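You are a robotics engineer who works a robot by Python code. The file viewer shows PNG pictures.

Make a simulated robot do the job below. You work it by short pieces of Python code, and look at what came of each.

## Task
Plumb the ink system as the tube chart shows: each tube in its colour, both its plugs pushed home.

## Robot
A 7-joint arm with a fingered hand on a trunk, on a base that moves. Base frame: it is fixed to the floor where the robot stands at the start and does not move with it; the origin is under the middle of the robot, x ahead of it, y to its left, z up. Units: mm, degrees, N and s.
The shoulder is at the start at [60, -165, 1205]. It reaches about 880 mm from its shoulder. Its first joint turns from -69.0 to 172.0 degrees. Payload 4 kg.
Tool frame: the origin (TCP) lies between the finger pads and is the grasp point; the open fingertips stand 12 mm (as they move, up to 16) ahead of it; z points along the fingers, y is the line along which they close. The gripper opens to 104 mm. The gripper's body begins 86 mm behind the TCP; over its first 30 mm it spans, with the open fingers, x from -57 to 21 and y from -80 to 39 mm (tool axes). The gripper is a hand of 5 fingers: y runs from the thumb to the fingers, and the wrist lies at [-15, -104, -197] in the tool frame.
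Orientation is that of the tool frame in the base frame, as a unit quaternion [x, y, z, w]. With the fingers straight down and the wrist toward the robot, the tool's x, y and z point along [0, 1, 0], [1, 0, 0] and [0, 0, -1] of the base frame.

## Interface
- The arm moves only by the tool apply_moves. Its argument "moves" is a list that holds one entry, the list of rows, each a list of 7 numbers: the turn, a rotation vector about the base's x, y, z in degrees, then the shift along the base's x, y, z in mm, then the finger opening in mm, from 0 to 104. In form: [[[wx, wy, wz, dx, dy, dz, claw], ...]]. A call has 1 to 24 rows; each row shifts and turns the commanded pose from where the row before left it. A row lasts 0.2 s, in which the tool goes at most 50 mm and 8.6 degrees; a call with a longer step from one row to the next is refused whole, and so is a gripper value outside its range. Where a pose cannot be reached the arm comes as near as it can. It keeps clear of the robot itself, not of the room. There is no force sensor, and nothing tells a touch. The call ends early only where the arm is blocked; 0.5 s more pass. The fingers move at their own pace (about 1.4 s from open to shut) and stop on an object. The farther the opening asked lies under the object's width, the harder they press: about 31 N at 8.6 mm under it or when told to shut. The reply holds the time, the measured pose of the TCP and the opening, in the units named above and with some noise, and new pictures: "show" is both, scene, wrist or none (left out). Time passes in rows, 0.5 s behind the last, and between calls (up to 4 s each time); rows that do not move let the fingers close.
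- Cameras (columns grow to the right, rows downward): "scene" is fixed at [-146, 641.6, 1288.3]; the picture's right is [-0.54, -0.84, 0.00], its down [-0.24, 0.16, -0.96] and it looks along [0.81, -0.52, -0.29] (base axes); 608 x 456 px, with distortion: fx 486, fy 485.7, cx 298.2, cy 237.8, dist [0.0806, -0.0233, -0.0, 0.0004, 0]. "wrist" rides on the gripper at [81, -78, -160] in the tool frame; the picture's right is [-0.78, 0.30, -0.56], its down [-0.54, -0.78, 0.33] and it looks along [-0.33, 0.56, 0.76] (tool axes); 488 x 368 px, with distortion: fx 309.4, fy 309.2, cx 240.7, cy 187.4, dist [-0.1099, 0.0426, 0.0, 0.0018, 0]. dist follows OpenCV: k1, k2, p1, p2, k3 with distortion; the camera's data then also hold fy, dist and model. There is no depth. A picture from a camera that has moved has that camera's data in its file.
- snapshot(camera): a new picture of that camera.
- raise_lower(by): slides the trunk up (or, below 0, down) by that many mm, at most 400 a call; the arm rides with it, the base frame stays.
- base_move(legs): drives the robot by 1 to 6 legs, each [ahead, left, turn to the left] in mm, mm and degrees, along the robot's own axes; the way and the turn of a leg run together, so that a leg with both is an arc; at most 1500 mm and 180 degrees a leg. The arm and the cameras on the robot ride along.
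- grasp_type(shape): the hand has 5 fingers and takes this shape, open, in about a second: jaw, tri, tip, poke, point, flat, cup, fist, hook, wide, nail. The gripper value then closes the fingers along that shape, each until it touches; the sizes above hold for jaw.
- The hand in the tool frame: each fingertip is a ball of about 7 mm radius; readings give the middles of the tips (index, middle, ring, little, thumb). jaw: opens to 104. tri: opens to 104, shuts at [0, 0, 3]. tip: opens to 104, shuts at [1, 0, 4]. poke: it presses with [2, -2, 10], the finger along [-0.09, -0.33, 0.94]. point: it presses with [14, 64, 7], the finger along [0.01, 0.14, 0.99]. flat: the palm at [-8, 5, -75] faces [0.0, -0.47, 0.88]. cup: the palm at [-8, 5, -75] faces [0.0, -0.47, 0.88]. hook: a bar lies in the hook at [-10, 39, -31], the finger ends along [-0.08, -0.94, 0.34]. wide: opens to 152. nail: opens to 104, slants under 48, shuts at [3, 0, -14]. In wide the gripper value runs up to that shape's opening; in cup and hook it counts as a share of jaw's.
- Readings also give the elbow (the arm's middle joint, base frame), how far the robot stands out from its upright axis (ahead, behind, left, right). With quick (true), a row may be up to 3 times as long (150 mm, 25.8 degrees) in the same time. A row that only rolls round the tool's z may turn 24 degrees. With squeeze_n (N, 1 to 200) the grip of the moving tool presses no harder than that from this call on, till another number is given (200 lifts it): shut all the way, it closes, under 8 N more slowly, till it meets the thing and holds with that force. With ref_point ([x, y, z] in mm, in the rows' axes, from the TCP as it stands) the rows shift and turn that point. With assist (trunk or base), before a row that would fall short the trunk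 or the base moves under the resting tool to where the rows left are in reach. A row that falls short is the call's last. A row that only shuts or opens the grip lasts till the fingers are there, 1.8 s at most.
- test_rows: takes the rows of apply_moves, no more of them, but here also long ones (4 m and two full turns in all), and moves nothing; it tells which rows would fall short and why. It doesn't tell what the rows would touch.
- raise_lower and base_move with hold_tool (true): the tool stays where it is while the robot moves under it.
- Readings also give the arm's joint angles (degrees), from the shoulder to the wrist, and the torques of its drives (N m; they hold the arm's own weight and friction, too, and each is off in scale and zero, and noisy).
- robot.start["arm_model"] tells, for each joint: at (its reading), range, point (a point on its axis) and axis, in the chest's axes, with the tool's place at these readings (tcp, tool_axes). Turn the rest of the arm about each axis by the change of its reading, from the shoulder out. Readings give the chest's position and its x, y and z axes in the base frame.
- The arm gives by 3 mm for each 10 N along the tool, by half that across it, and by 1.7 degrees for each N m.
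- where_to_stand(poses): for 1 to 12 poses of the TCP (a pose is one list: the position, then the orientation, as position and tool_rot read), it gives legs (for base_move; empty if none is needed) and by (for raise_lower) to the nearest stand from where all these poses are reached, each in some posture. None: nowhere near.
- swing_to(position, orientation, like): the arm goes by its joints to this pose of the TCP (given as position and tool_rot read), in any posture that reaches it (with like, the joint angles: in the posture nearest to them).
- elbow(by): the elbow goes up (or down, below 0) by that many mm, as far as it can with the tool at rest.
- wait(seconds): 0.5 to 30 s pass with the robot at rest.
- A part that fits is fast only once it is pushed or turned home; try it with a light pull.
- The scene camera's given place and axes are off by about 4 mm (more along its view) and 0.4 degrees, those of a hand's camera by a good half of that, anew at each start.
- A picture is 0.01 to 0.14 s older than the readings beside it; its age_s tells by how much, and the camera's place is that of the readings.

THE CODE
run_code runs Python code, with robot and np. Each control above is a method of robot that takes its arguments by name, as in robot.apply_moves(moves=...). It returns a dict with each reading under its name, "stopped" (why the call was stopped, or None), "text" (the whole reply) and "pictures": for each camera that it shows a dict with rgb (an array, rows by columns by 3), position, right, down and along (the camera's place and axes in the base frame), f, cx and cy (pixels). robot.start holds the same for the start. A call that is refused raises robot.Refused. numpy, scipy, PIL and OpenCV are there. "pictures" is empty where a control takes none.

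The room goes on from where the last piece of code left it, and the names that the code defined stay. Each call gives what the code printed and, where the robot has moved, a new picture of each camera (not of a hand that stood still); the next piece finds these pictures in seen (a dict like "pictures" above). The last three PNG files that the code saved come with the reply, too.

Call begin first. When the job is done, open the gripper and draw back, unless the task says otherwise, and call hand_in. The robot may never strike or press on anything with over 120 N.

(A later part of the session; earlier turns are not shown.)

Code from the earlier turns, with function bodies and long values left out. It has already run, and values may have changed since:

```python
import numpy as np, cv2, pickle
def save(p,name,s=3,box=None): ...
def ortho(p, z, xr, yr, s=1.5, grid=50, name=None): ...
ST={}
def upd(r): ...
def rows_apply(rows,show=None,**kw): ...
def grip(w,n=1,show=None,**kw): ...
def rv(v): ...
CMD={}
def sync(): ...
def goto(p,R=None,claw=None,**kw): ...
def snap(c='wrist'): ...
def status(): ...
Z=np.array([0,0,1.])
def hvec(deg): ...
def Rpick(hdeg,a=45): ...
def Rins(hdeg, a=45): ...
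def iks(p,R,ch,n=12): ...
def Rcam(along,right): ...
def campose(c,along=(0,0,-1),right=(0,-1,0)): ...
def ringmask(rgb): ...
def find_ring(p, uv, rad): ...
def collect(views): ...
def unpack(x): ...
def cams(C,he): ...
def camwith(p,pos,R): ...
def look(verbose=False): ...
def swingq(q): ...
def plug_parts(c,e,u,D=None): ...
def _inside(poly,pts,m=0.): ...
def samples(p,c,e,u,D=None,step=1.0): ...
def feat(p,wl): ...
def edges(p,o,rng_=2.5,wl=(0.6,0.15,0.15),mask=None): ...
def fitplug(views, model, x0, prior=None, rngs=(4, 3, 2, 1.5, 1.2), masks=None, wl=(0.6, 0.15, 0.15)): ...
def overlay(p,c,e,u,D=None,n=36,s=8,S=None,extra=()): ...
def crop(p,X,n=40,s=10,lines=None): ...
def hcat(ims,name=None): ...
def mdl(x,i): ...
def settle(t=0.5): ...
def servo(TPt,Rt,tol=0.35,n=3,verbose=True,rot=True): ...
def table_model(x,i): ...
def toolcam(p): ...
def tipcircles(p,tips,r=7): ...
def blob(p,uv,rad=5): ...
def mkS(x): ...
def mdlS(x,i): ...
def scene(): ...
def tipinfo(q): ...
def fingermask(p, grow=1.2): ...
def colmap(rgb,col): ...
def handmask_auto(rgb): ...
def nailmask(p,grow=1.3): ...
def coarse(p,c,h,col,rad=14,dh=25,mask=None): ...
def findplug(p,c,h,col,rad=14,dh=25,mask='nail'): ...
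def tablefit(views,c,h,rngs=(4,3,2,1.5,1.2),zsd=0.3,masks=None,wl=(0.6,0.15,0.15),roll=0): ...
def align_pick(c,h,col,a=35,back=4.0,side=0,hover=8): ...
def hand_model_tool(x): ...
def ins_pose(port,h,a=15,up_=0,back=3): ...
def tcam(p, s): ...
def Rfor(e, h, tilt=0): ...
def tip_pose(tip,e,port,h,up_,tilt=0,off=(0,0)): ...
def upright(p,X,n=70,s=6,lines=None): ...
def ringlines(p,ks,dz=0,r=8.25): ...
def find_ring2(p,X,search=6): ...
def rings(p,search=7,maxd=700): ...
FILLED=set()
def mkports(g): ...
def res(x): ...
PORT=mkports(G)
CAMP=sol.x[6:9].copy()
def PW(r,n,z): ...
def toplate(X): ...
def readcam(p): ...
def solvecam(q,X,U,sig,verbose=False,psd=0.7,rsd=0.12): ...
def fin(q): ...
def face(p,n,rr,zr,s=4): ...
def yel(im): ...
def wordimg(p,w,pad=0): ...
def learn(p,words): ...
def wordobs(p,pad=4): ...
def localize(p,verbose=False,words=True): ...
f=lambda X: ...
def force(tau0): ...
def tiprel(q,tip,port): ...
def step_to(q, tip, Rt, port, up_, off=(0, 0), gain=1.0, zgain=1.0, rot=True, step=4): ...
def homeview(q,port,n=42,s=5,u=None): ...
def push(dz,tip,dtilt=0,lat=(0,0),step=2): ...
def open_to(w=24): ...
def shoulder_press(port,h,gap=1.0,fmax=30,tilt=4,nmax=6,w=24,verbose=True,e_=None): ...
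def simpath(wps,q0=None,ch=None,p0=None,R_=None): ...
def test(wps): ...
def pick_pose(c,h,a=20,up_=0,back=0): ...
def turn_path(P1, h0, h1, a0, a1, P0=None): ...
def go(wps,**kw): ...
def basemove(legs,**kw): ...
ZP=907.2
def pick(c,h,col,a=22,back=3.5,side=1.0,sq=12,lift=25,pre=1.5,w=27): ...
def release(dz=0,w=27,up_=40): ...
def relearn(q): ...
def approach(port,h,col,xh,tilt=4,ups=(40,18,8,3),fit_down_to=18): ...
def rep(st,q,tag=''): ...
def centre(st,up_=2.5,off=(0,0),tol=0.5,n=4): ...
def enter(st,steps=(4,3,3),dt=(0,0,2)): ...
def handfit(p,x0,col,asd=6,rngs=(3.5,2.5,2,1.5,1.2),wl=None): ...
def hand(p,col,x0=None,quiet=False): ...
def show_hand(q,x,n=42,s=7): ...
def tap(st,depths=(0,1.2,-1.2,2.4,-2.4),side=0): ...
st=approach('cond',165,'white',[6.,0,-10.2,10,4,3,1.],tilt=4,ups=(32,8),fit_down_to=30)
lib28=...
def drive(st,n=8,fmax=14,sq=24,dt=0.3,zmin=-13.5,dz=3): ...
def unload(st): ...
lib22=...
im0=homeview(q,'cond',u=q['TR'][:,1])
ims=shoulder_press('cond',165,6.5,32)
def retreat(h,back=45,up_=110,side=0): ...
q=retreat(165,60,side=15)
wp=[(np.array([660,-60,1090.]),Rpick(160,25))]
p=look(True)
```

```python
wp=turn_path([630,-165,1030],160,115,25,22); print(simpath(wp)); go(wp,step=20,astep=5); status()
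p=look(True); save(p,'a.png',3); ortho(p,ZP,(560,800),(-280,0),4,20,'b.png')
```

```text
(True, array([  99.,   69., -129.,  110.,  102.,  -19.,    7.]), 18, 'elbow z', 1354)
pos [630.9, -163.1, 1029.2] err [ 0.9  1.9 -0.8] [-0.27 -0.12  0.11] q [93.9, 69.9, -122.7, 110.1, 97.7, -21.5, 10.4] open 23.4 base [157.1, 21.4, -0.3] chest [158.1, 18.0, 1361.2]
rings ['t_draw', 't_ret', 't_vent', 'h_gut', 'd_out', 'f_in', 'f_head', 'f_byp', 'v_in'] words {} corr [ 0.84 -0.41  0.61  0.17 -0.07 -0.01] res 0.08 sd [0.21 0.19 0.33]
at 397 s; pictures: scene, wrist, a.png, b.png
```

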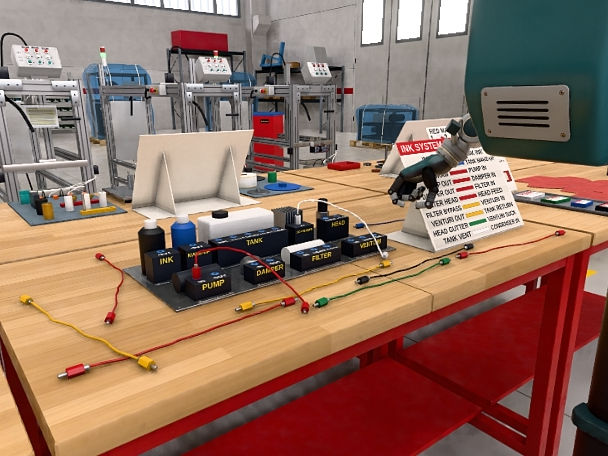

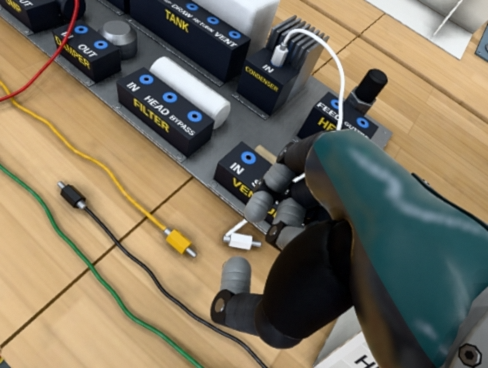

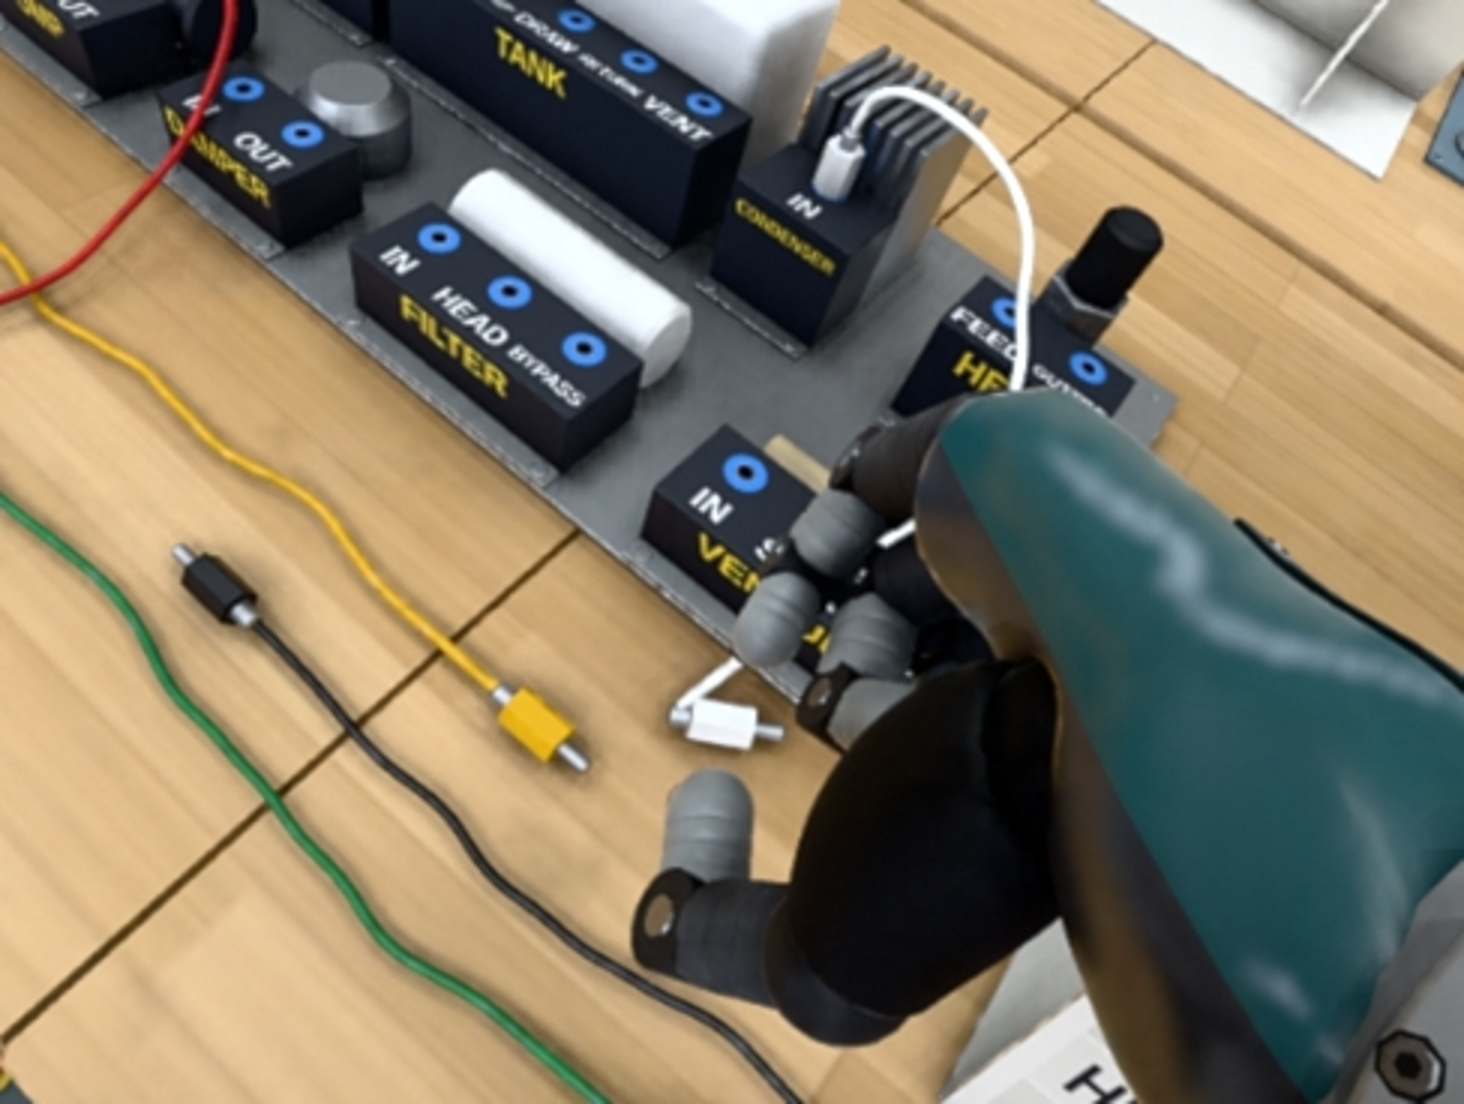

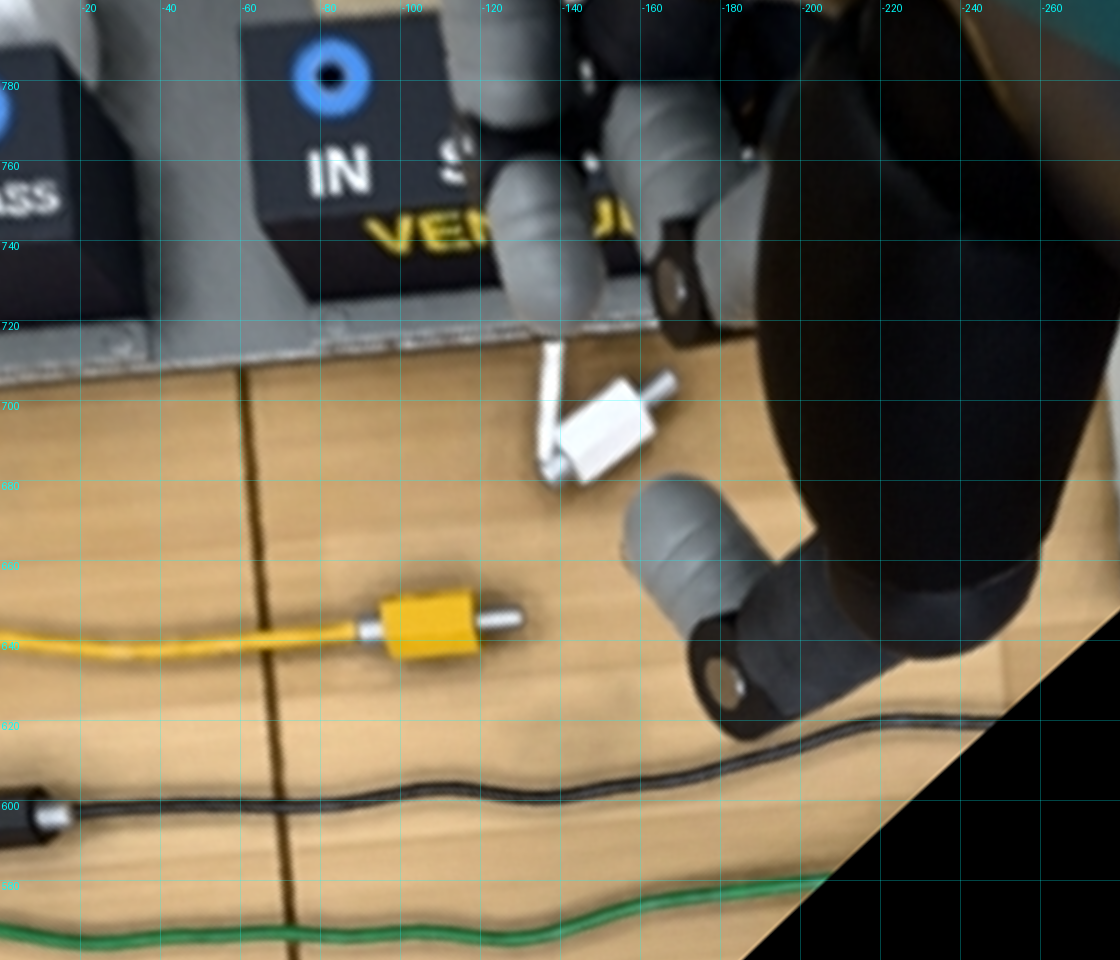

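```python
r=upd(robot.grasp_type(shape='poke')); print(r['fingertips'],r['opening']); ST['claw']=r['opening']
POKE=np.array([2,-2,10.]);FD=np.array([-0.09,-0.33,0.94]);FD/=np.linalg.norm(FD)
def Rpoke(h,lean):
    # finger along 'lean' (base frame), hand heading h
    R=Rpick(h,0);v=R@FD;l=np.array(lean,float);l/=np.linalg.norm(l);ax=np.cross(v,l)
    return rv(ax/np.linalg.norm(ax)*np.arccos(v@l))@R
R_=Rpoke(100,[0.05,0.2,-1]); print(R_, 'wrist',R_@np.array([-15,-104,-197]),'cam',R_@CAMP)
tipc=np.array(r['fingertips'][0])
wp=[(np.array([716,-160,975.])-R_@tipc,R_)]; print(simpath(wp)); go(wp,step=15,astep=4)
p=look(True); tw=p['TP']+p['tips']@p['TR'].T; print(tw); save(p,'a.png',3); save(scene(),'c.png',5,(280,130,480,300))
```

```text
[[2.2, 4.3, 3.8], [-9.0, -2.9, -45.3], [-24.4, -6.8, -49.6], [-39.6, -9.6, -54.4], [11.2, -0.8, -38.4]] 0.0
[[-0.17  0.92  0.36]
 [ 0.95  0.05  0.32]
 [ 0.27  0.39 -0.88]] wrist [-163.52  -81.96  128.04] cam [-140.1    22.36  130.73]
(True, array([ 37.,  63., -71., 106.,  -9., -24.,  97.]), 22, 'elbow z', 1227)
rings ['t_draw', 't_ret', 't_vent', 'f_byp', 'v_in', 'v_suck'] words {} corr [ 0.41  0.69 -0.63 -0.03  0.01  0.03] res 0.07 sd [0.25 0.09 0.25]
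[[ 712.6  -157.02  974.37]
 [ 691.89 -184.12 1012.9 ]
 [ 689.02 -201.45 1014.18]
 [ 687.62 -214.98 1016.4 ]
 [ 693.29 -166.56 1012.46]]
at 401 s; pictures: scene, wrist, a.png, c.png
```

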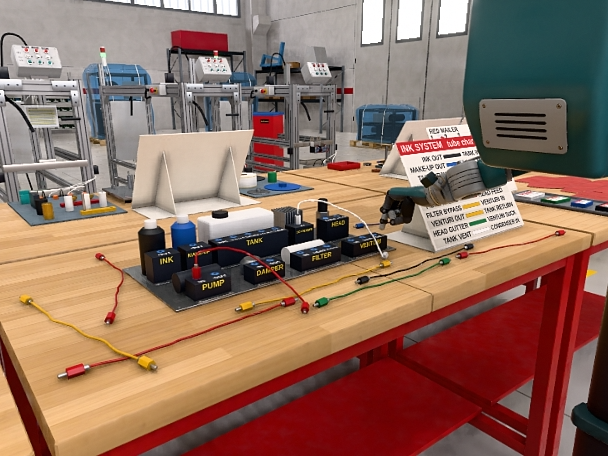

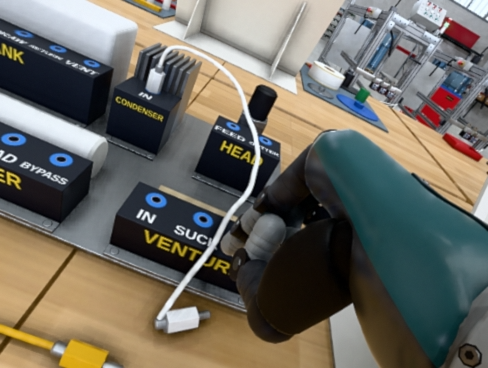

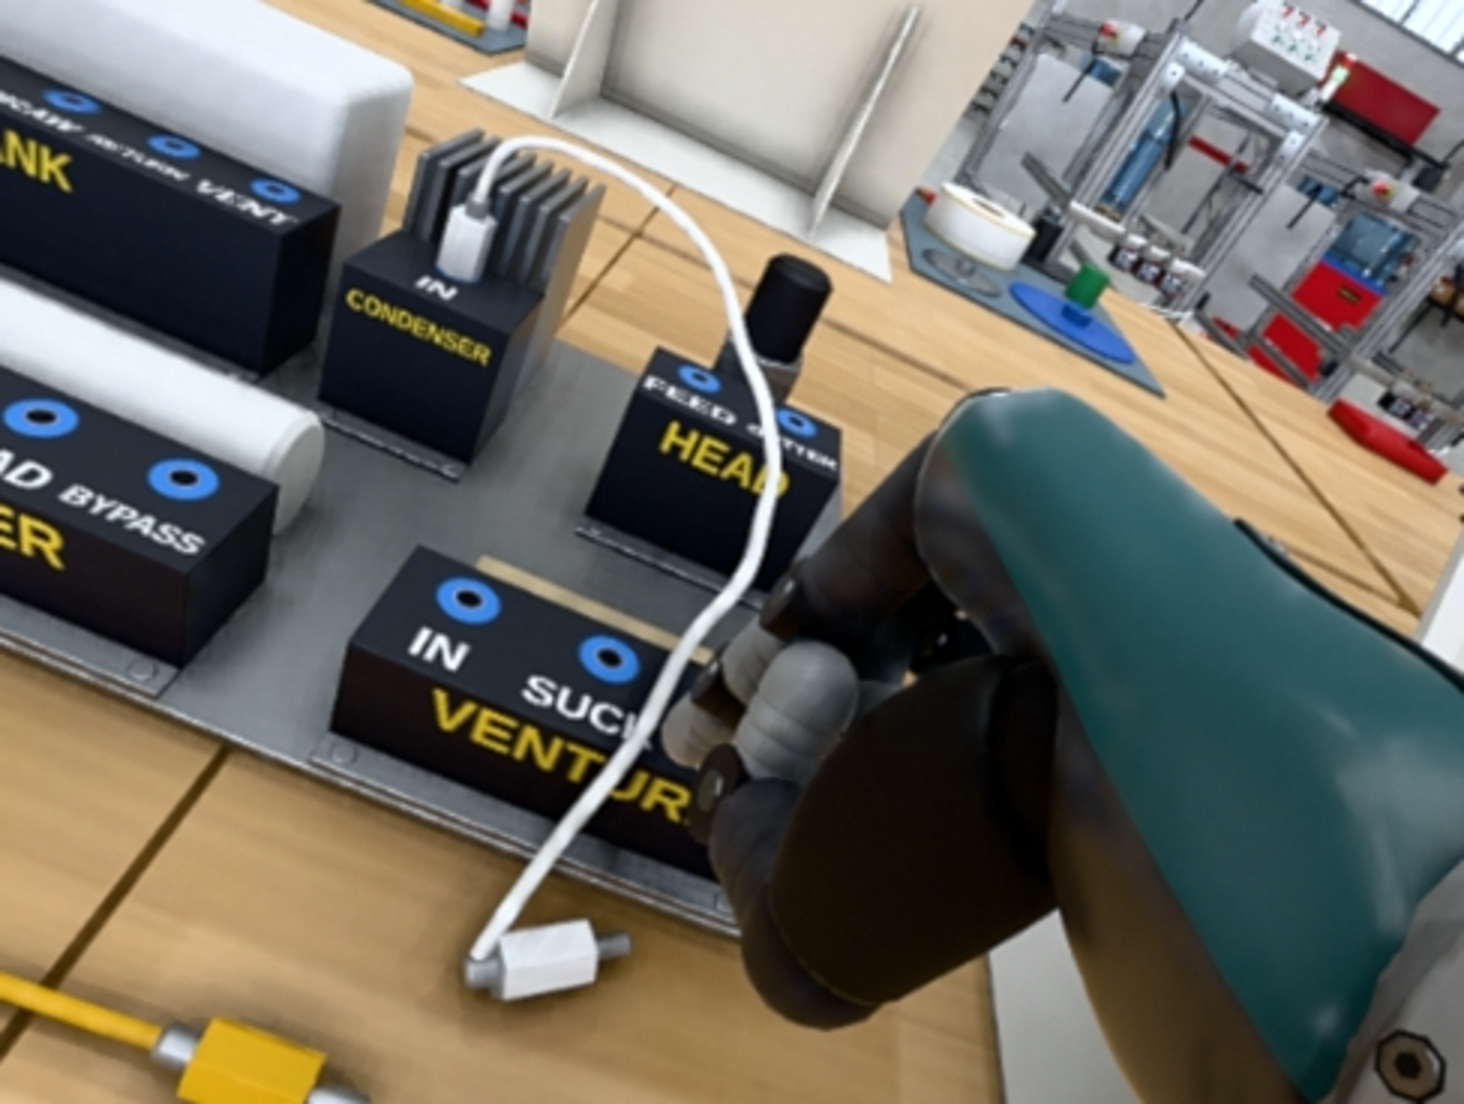

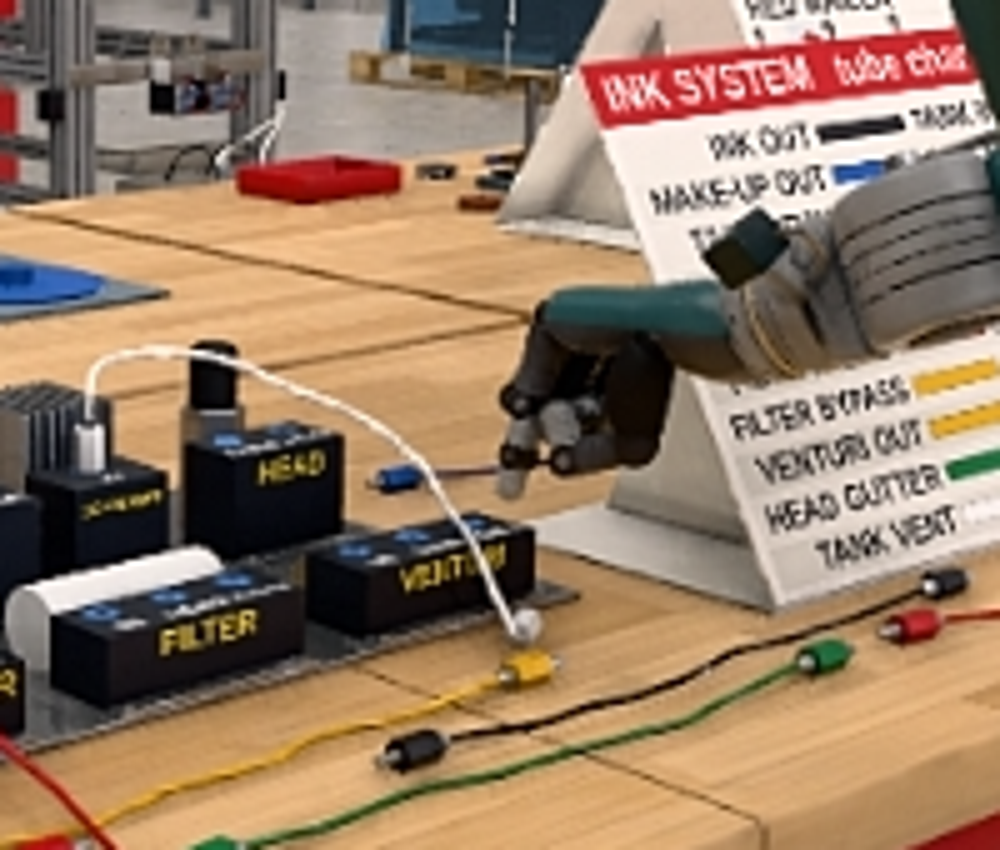

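```python
c,h,info=findplug(p,[692,-151],305,'white',mask=None)
def poke_to(X,q=None,step=6):
    q=q or look();goto(CMD['p']+(np.array(X,float)-(q['TP']+q['TR']@q['tips'][0])),step=step)
poke_to([717,-156,935],p); poke_to([717,-156,911.5]); tau0=np.array(ST['joint torques']); q=look(); print(q['TP']+q['TR']@q['tips'][0]); ims=[crop(q,c,70,4)[0]]
for d in ([-18,-6,-1],[-18,-3,0]):
    goto(CMD['p']+d,step=4); q=look(); print(q['TP']+q['TR']@q['tips'][0],force(tau0)); ims.append(crop(q,q['TP'],70,4)[0])
hcat(ims,'a.png')
```

```text
plug [ 691.92 -150.56  907.2   307.25    0.03   -0.77] coarse [ 691.68 -150.36] 308 score 0.67 n 119 med 0.09 rings 6
[ 717.6  -157.1   914.85]
[ 697.87 -163.35  910.16] [ 3.17  0.96 -6.83]
[ 680.17 -166.01  910.16] [ 5.53  2.42 -8.52]
at 407 s; pictures: scene, wrist, a.png
```

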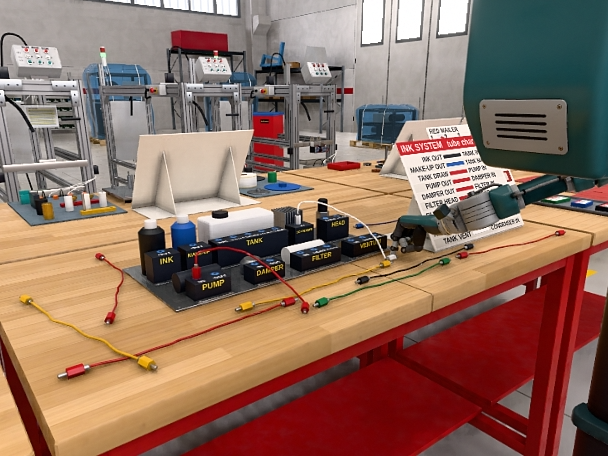

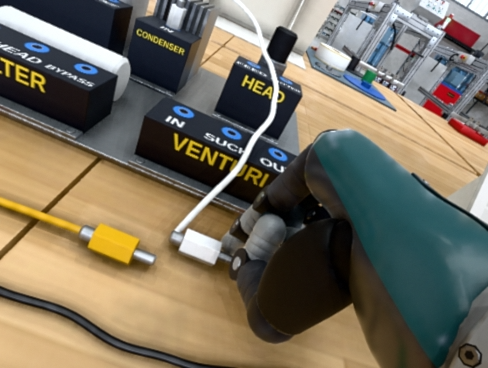

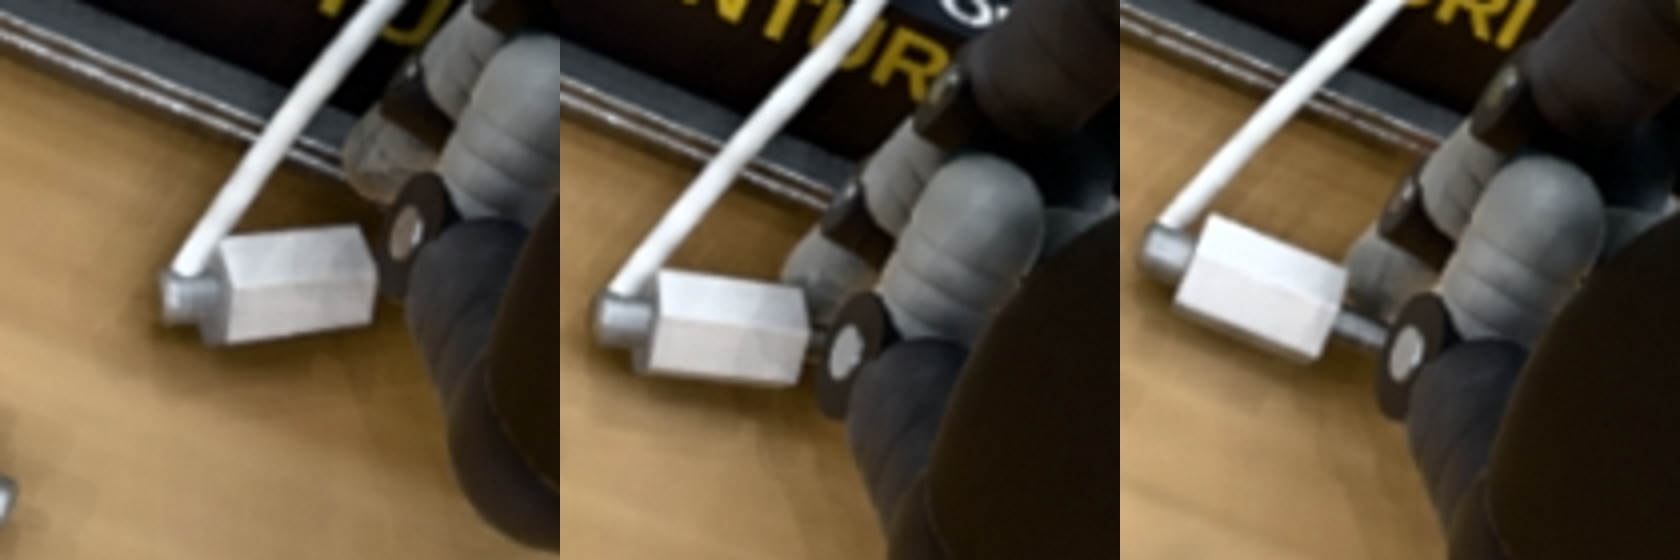

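```python
ims=[]
for d in ([-12,0,0],[-10,3,0]):
    goto(CMD['p']+d,step=4); q=look(); print(q['TP']+q['TR']@q['tips'][0]); ims.append(crop(q,q['TP'],70,4)[0])
goto(CMD['p']+[4,-5,0],step=4); goto(CMD['p']+[-10,-10,60],step=12); p=look(True)
hcat(ims,'a.png'); ortho(p,ZP,(580,760),(-240,-40),4,20,'b.png')
```

```text
[ 669.4  -166.47  909.13]
[ 659.47 -163.8   909.44]
rings ['t_draw', 't_ret', 't_vent', 'f_head', 'f_byp', 'v_in', 'v_suck', 'v_out'] words {} corr [-0.33  0.13  0.19  0.01 -0.14  0.05] res 0.09 sd [0.23 0.11 0.2 ]
at 411 s; pictures: scene, wrist, a.png, b.png
```

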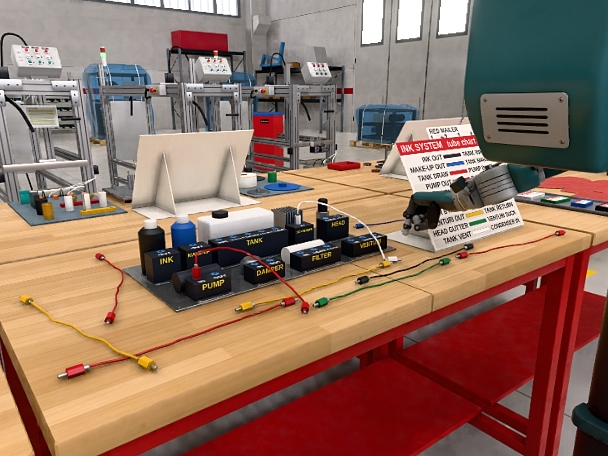

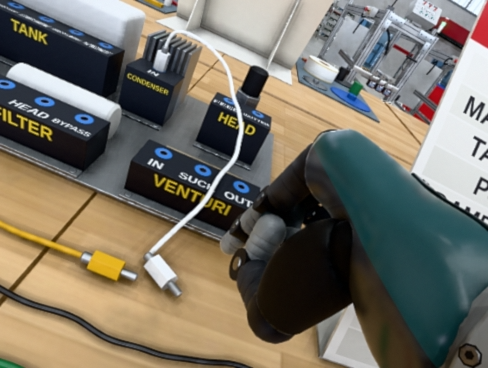

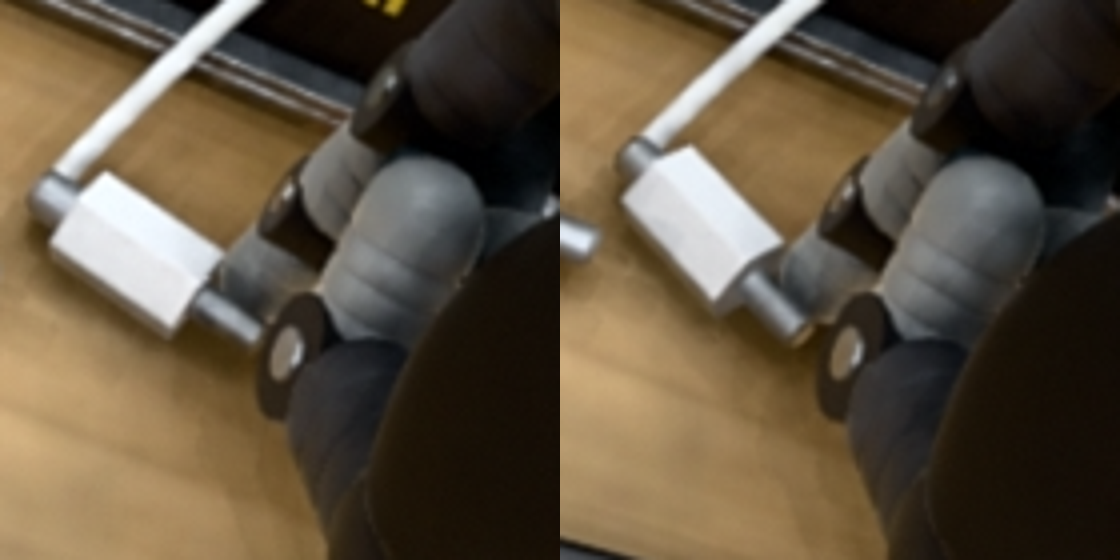

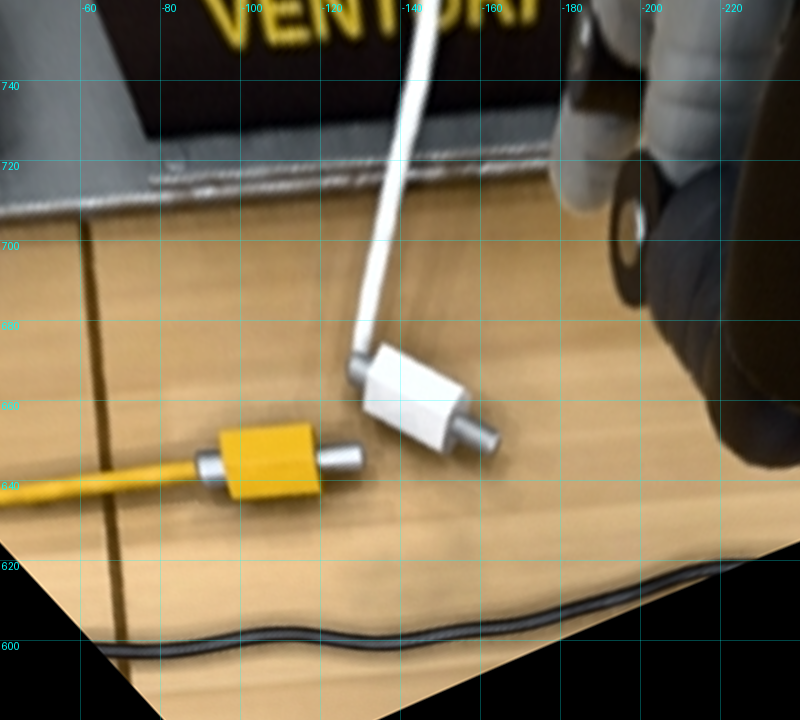

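```python
cW,hW,info=findplug(p,[660,-144],243,'white',mask=None)
poke_to([665,-106,975],p,step=15); poke_to([665,-106,935]); poke_to([664,-108,913]); 
goto(CMD['p']+[-42,4,-1],step=5); q=look(); print(q['TP']+q['TR']@q['tips'][0])
goto(CMD['p']+[5,0,0],step=4); goto(CMD['p']+[0,0,70],step=15); goto(CMD['p']+[10,-60,20],step=15); p=look(True)
ortho(p,ZP,(560,740),(-220,-20),4,20,'b.png')
```

```text
plug [ 659.64 -144.31  907.23  240.9     0.01    0.73] coarse [ 660. -144.] 238 score 0.78 n 124 med 0.15 rings 8
[ 623.78 -105.95  911.55]
rings ['t_mu', 't_draw', 't_ret', 't_vent', 'f_in', 'f_head', 'f_byp', 'v_in', 'v_suck'] words {} corr [ 0.04  0.11  0.15  0.04 -0.07  0.09] res 0.11 sd [0.26 0.14 0.25]
at 422 s; pictures: scene, wrist, b.png
```

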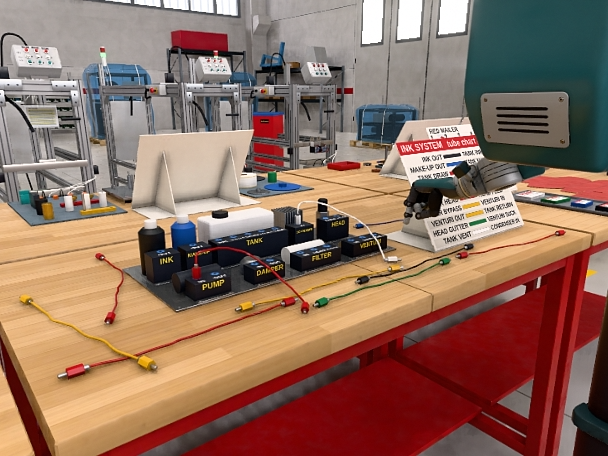

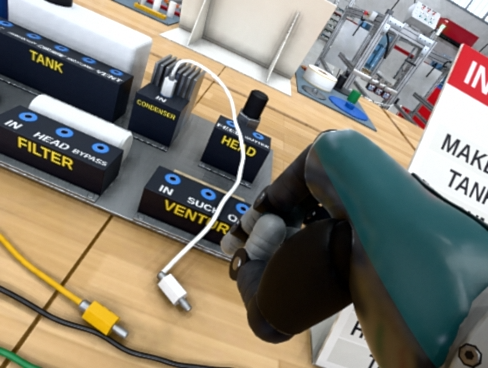

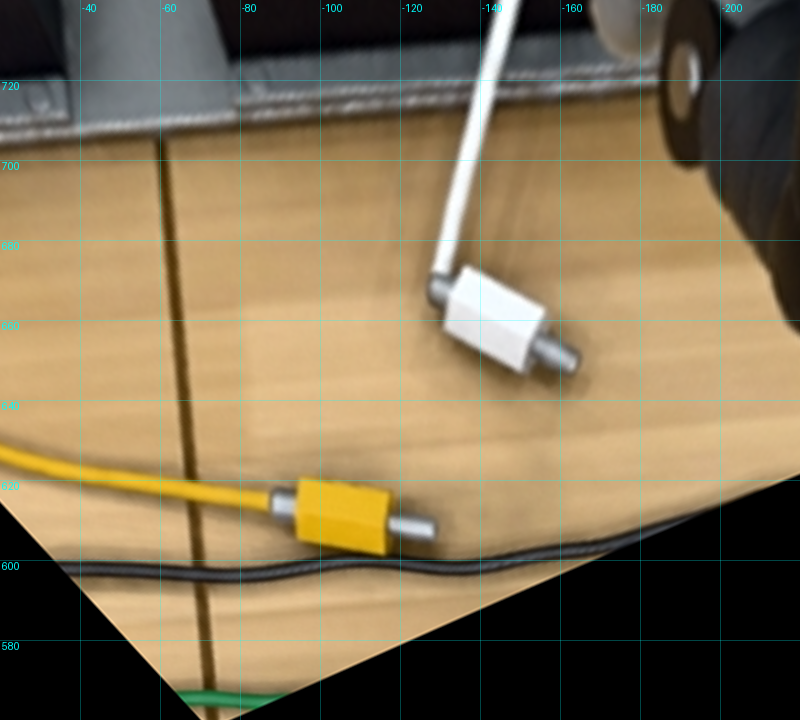

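```python
def nail():
    upd(robot.grasp_type(shape='nail'));ST['claw']=104;rows_apply([[0]*6+[w] for w in (70,50,40,32,27,27)])
go([(np.array([600,-90,1050.]),Rpick(110,20))],step=20); nail()
r=upd(robot.elbow(by=60));sync();print(r['elbow'],r['joint angles'],r['position'])
wp=turn_path([620,-100,1040],110,hW,20,22)+[pick_pose(cW,hW,22,70,3.5)];print(simpath(wp+[pick_pose(cW,hW,22,0,3.5)]));go(wp,step=20,astep=6);status()
go([pick_pose(cW,hW,22,22,3.5)],step=10); p=look(True); save(p,'a.png',3); save(scene(),'c.png',5,(280,130,480,300))
```

```text
[362.0, -449.1, 1345.1] [84.2, 67.3, -110.8, 124.3, 52.2, -31.7, 60.4] [598.7, -91.2, 1049.9]
(True, array([  68.,   11., -111.,   29.,  115.,  -99., -127.]), 15, 'elbow z', 1232)
pos [664.4, -141.5, 961.5] err [ 4.28  2.36 -1.11] [ 0.06  0.21 -0.24] q [73.5, 18.9, -104.2, 46.1, 112.8, -102.1, -117.1] open 26.7 base [157.1, 21.4, -0.3] chest [162.7, 21.8, 1372.3]
at 438 s; pictures: scene, wrist, a.png, c.png
```

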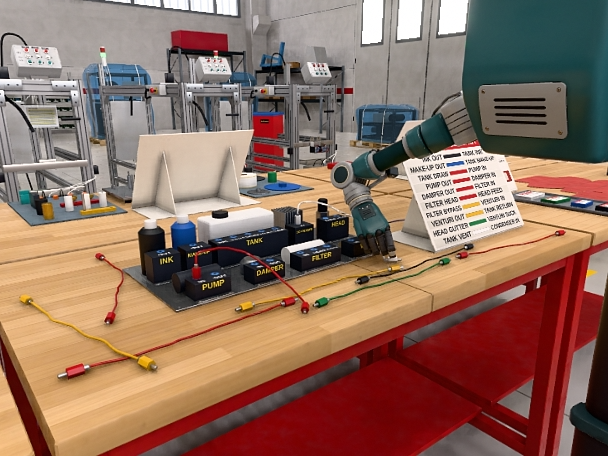

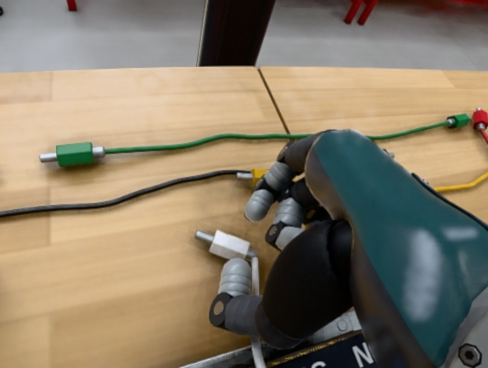

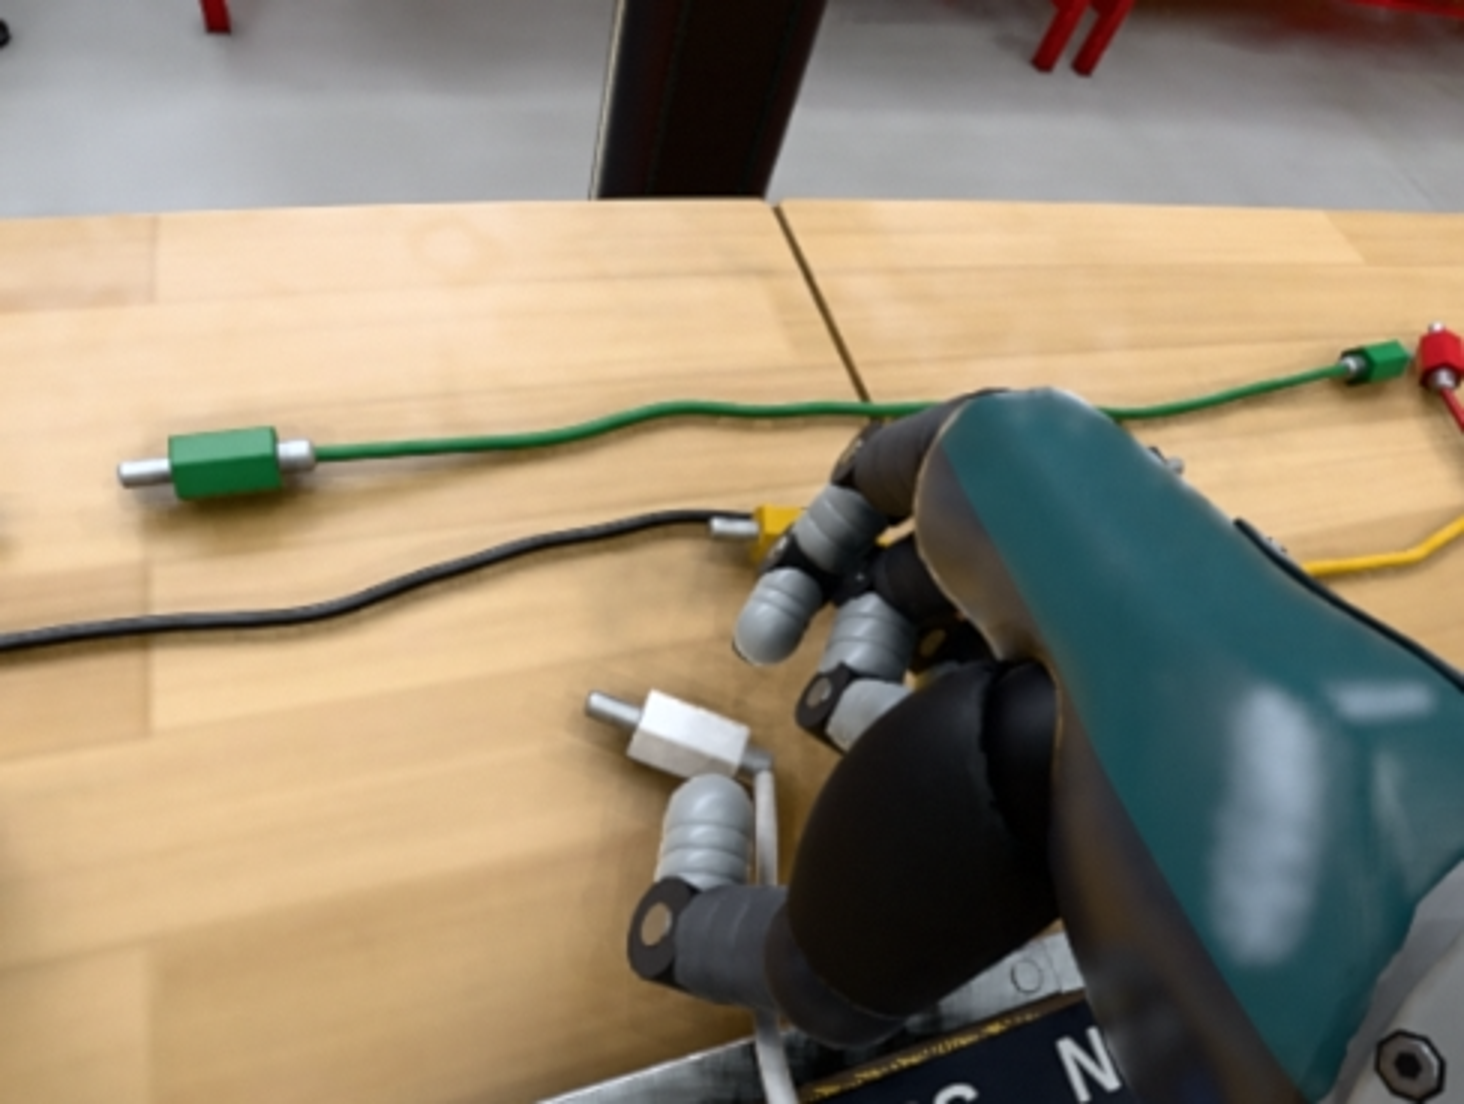

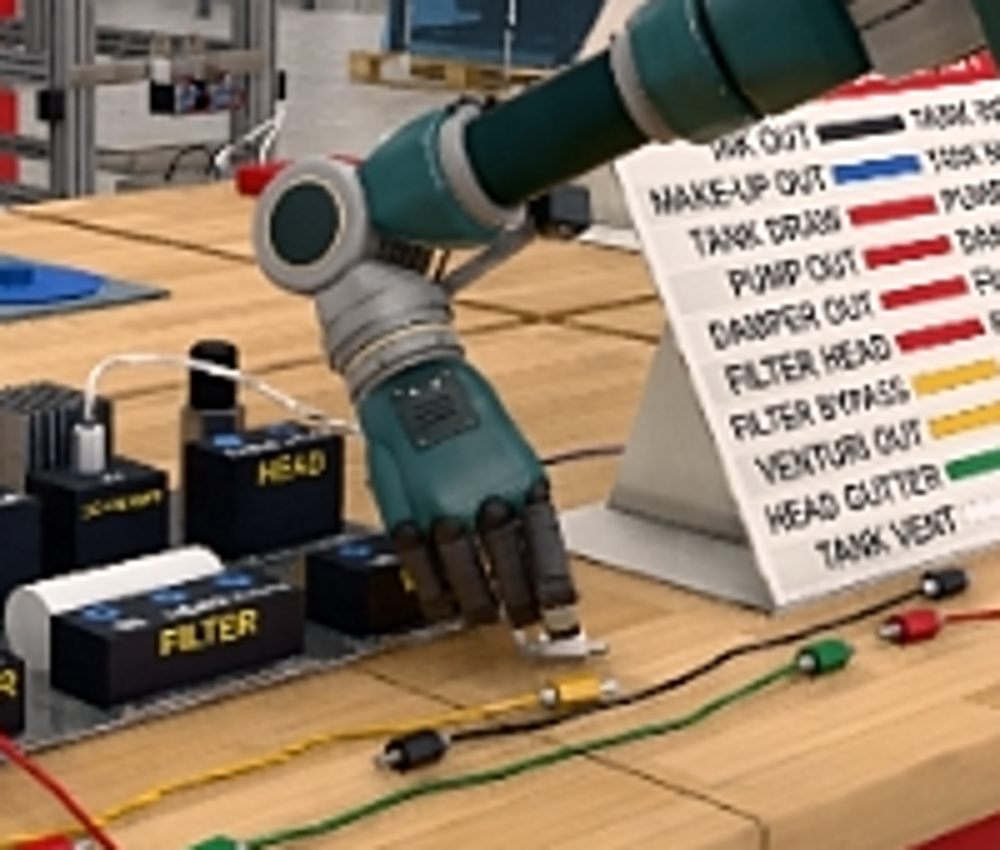

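```python
import inspect
status(); print(CMD, cW,hW)
q=look(True); s=scene()
save(q,'w.png',2); save(s,'s.png',2)
```

```text
pos [662.2, -140.9, 915.1] err [2.08 2.96 0.49] [-0.04  0.16 -0.22] q [69.1, 15.2, -103.8, 38.1, 110.5, -100.6, -121.5] open 26.7 base [157.1, 21.4, -0.3] chest [162.5, 21.3, 1365.5]
{'p': array([ 660.12, -143.86,  914.61]), 'R': array([[-0.45, -0.87, -0.18],
       [-0.81,  0.49, -0.33],
       [ 0.37,  0.  , -0.93]])} [ 659.64 -144.31  907.2 ] 240.89972815368316
at 438 s; pictures: w.png, s.png
```

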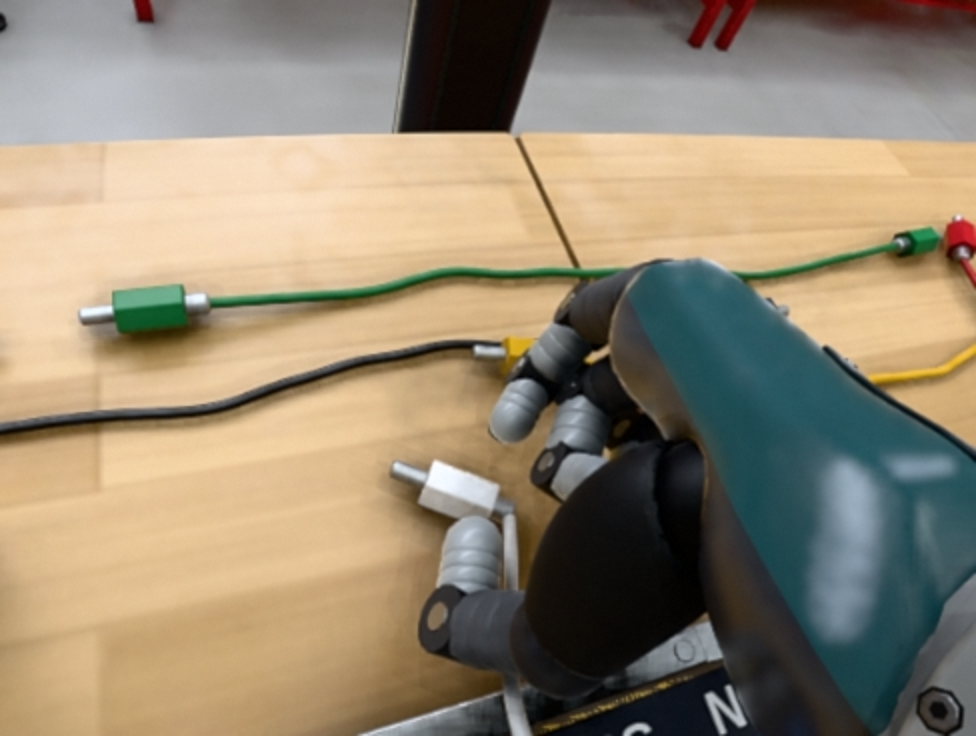

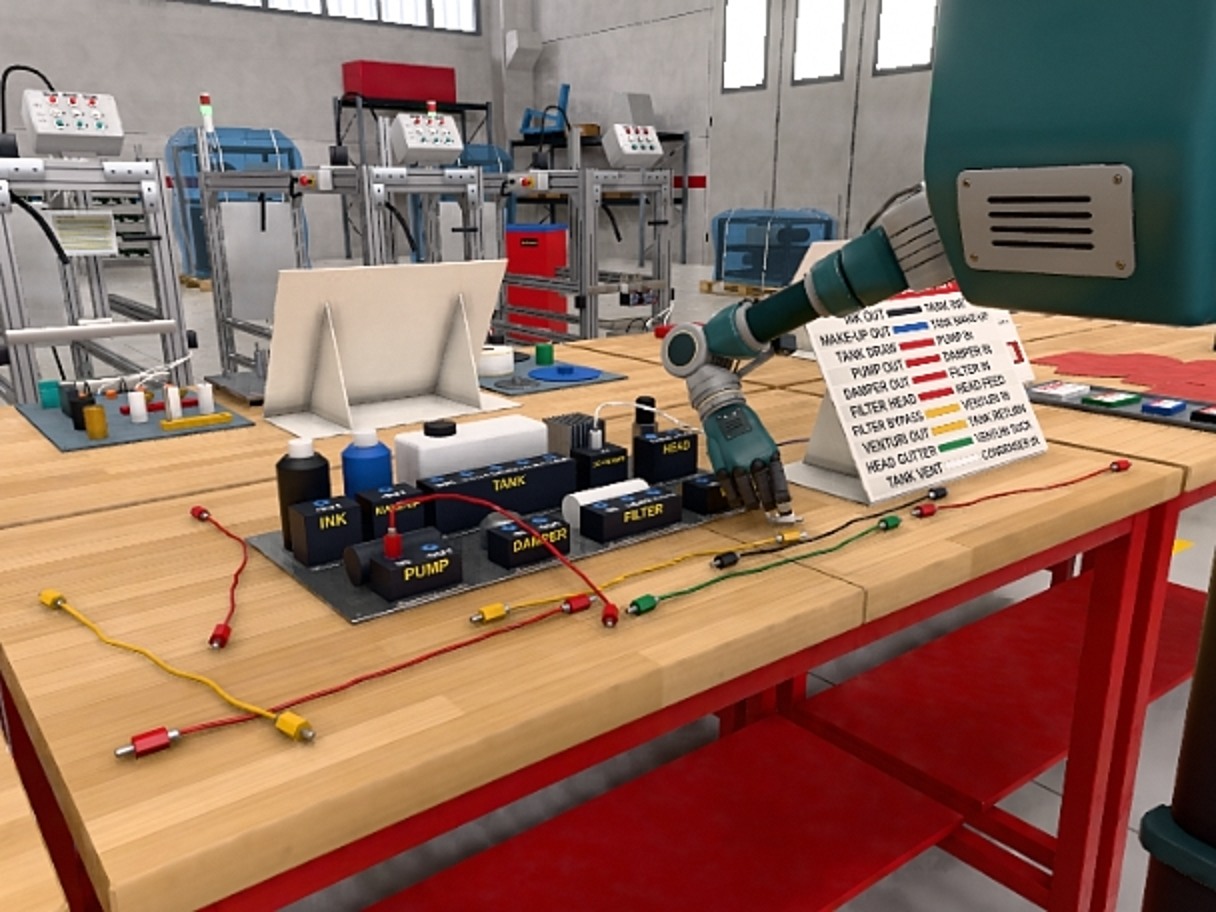

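```python
xh,ih,h=pick(cW,hW,'white',a=22)
status()
```

```text
plug [ 659.76 -143.3   907.23  240.7     0.01   -1.89] coarse [ 659.8  -143.02] 239.89972815368316 score 0.66 n 118 med 0.08 rings 0
 plug [ 660.07 -143.29  907.17  241.03   -0.01   -0.17] coarse [ 659.83 -142.69] 240.70112353190046 score 0.56 n 153 med 0.10 rings 0
 down: e [-0.42 -0.65 -0.19] F [-0.92 -1.06  4.89]
 shut: open 13.0 idx [  3.1  13.7 -15.2] thb [  2.4 -12.4 -16. ] dist 26.1
 lifted: open 11.5 idx [  2.3  13.  -14.1] thb [  3.1 -13.2 -15.3] dist 26.2
 hand: c [  5.13  -0.25 -10.24] ang [17.37 -8.89 -8.6 ] s 1.005 tip [26.59 -3.76 -3.53] near [  0.05 -10.82] ymid -0.1 n 120 med 0.09 cost 15
pos [660.1, -141.7, 916.3] err [ 2.13  2.17 -0.54] [-0.11  0.5  -0.42] q [69.6, 17.0, -102.1, 41.5, 109.4, -101.2, -119.6] open 11.5 base [157.1, 21.4, -0.3] chest [161.3, 19.7, 1357.4]
at 443 s; pictures: scene, wrist, pick.png
```

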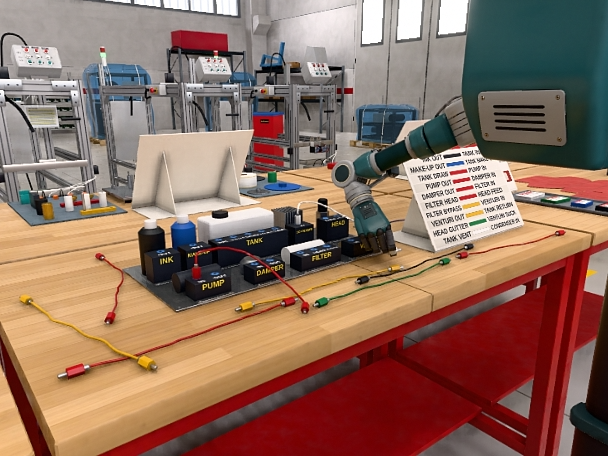

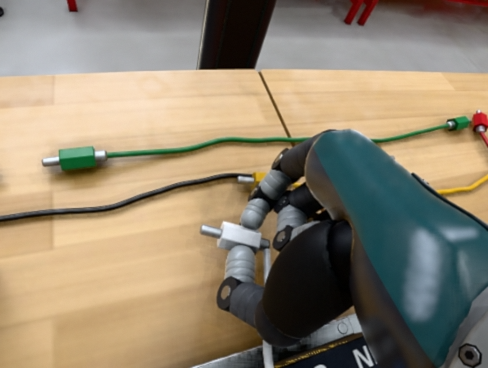

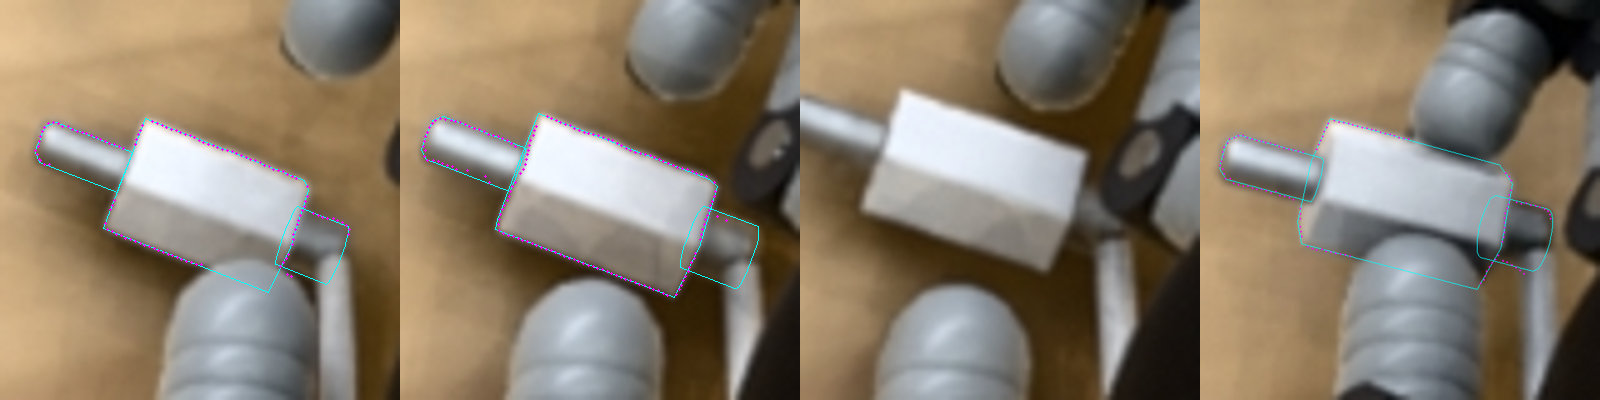

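```python
print(PORT['t_vent'],PORT['cond'])
grip(0,2,squeeze_n=18)
e=ih['e'];hI=165
P0=CMD['p']+Z*70
wps=[(P0,CMD['R'])]+turn_path([700,0,1050],241,hI,22,22,P0)
Rt=Rfor(e,hI,12);Pt=PORT['t_vent']+hvec(hI)*95;Pt[2]=1075
wps+=[(Pt,Rt)]
print(simpath(wps));print(test(wps))
go(wps,step=25,astep=6)
q=look(True);xh,ih=hand(q,'white',xh);show_hand(q,xh).save('h.png');status()
```

```text
[879.41  52.27 965.28] [885.79 -20.45 965.28]
(True, array([ 68.,  28., -95., 101., -10., -48.,  25.]), 10, 'elbow z', 1238)
every row is in reach
rings ['t_ink', 't_mu', 't_draw', 't_ret', 't_vent', 'd_out'] words {} corr [ 0.05 -0.34 -0.49  0.03 -0.09 -0.01] res 0.07 sd [0.12 0.18 0.17]
 hand: c [ 5.75 -0.61 -9.79] ang [16.02  0.62  2.32] s 0.994 tip [27.39 -0.36 -3.57] near [ -0.63 -10.49] ymid 0.3 n 99 med 0.07 cost 11
pos [789.8, 79.2, 1074.8] err [ 2.15  2.34 -0.2 ] [0.52 0.09 0.04] q [69.0, 28.3, -95.9, 101.9, -8.8, -48.8, 26.1] open 9.7 base [157.1, 21.4, -0.3] chest [162.4, 20.0, 1350.8]
at 452 s; pictures: scene, wrist, h.png
```

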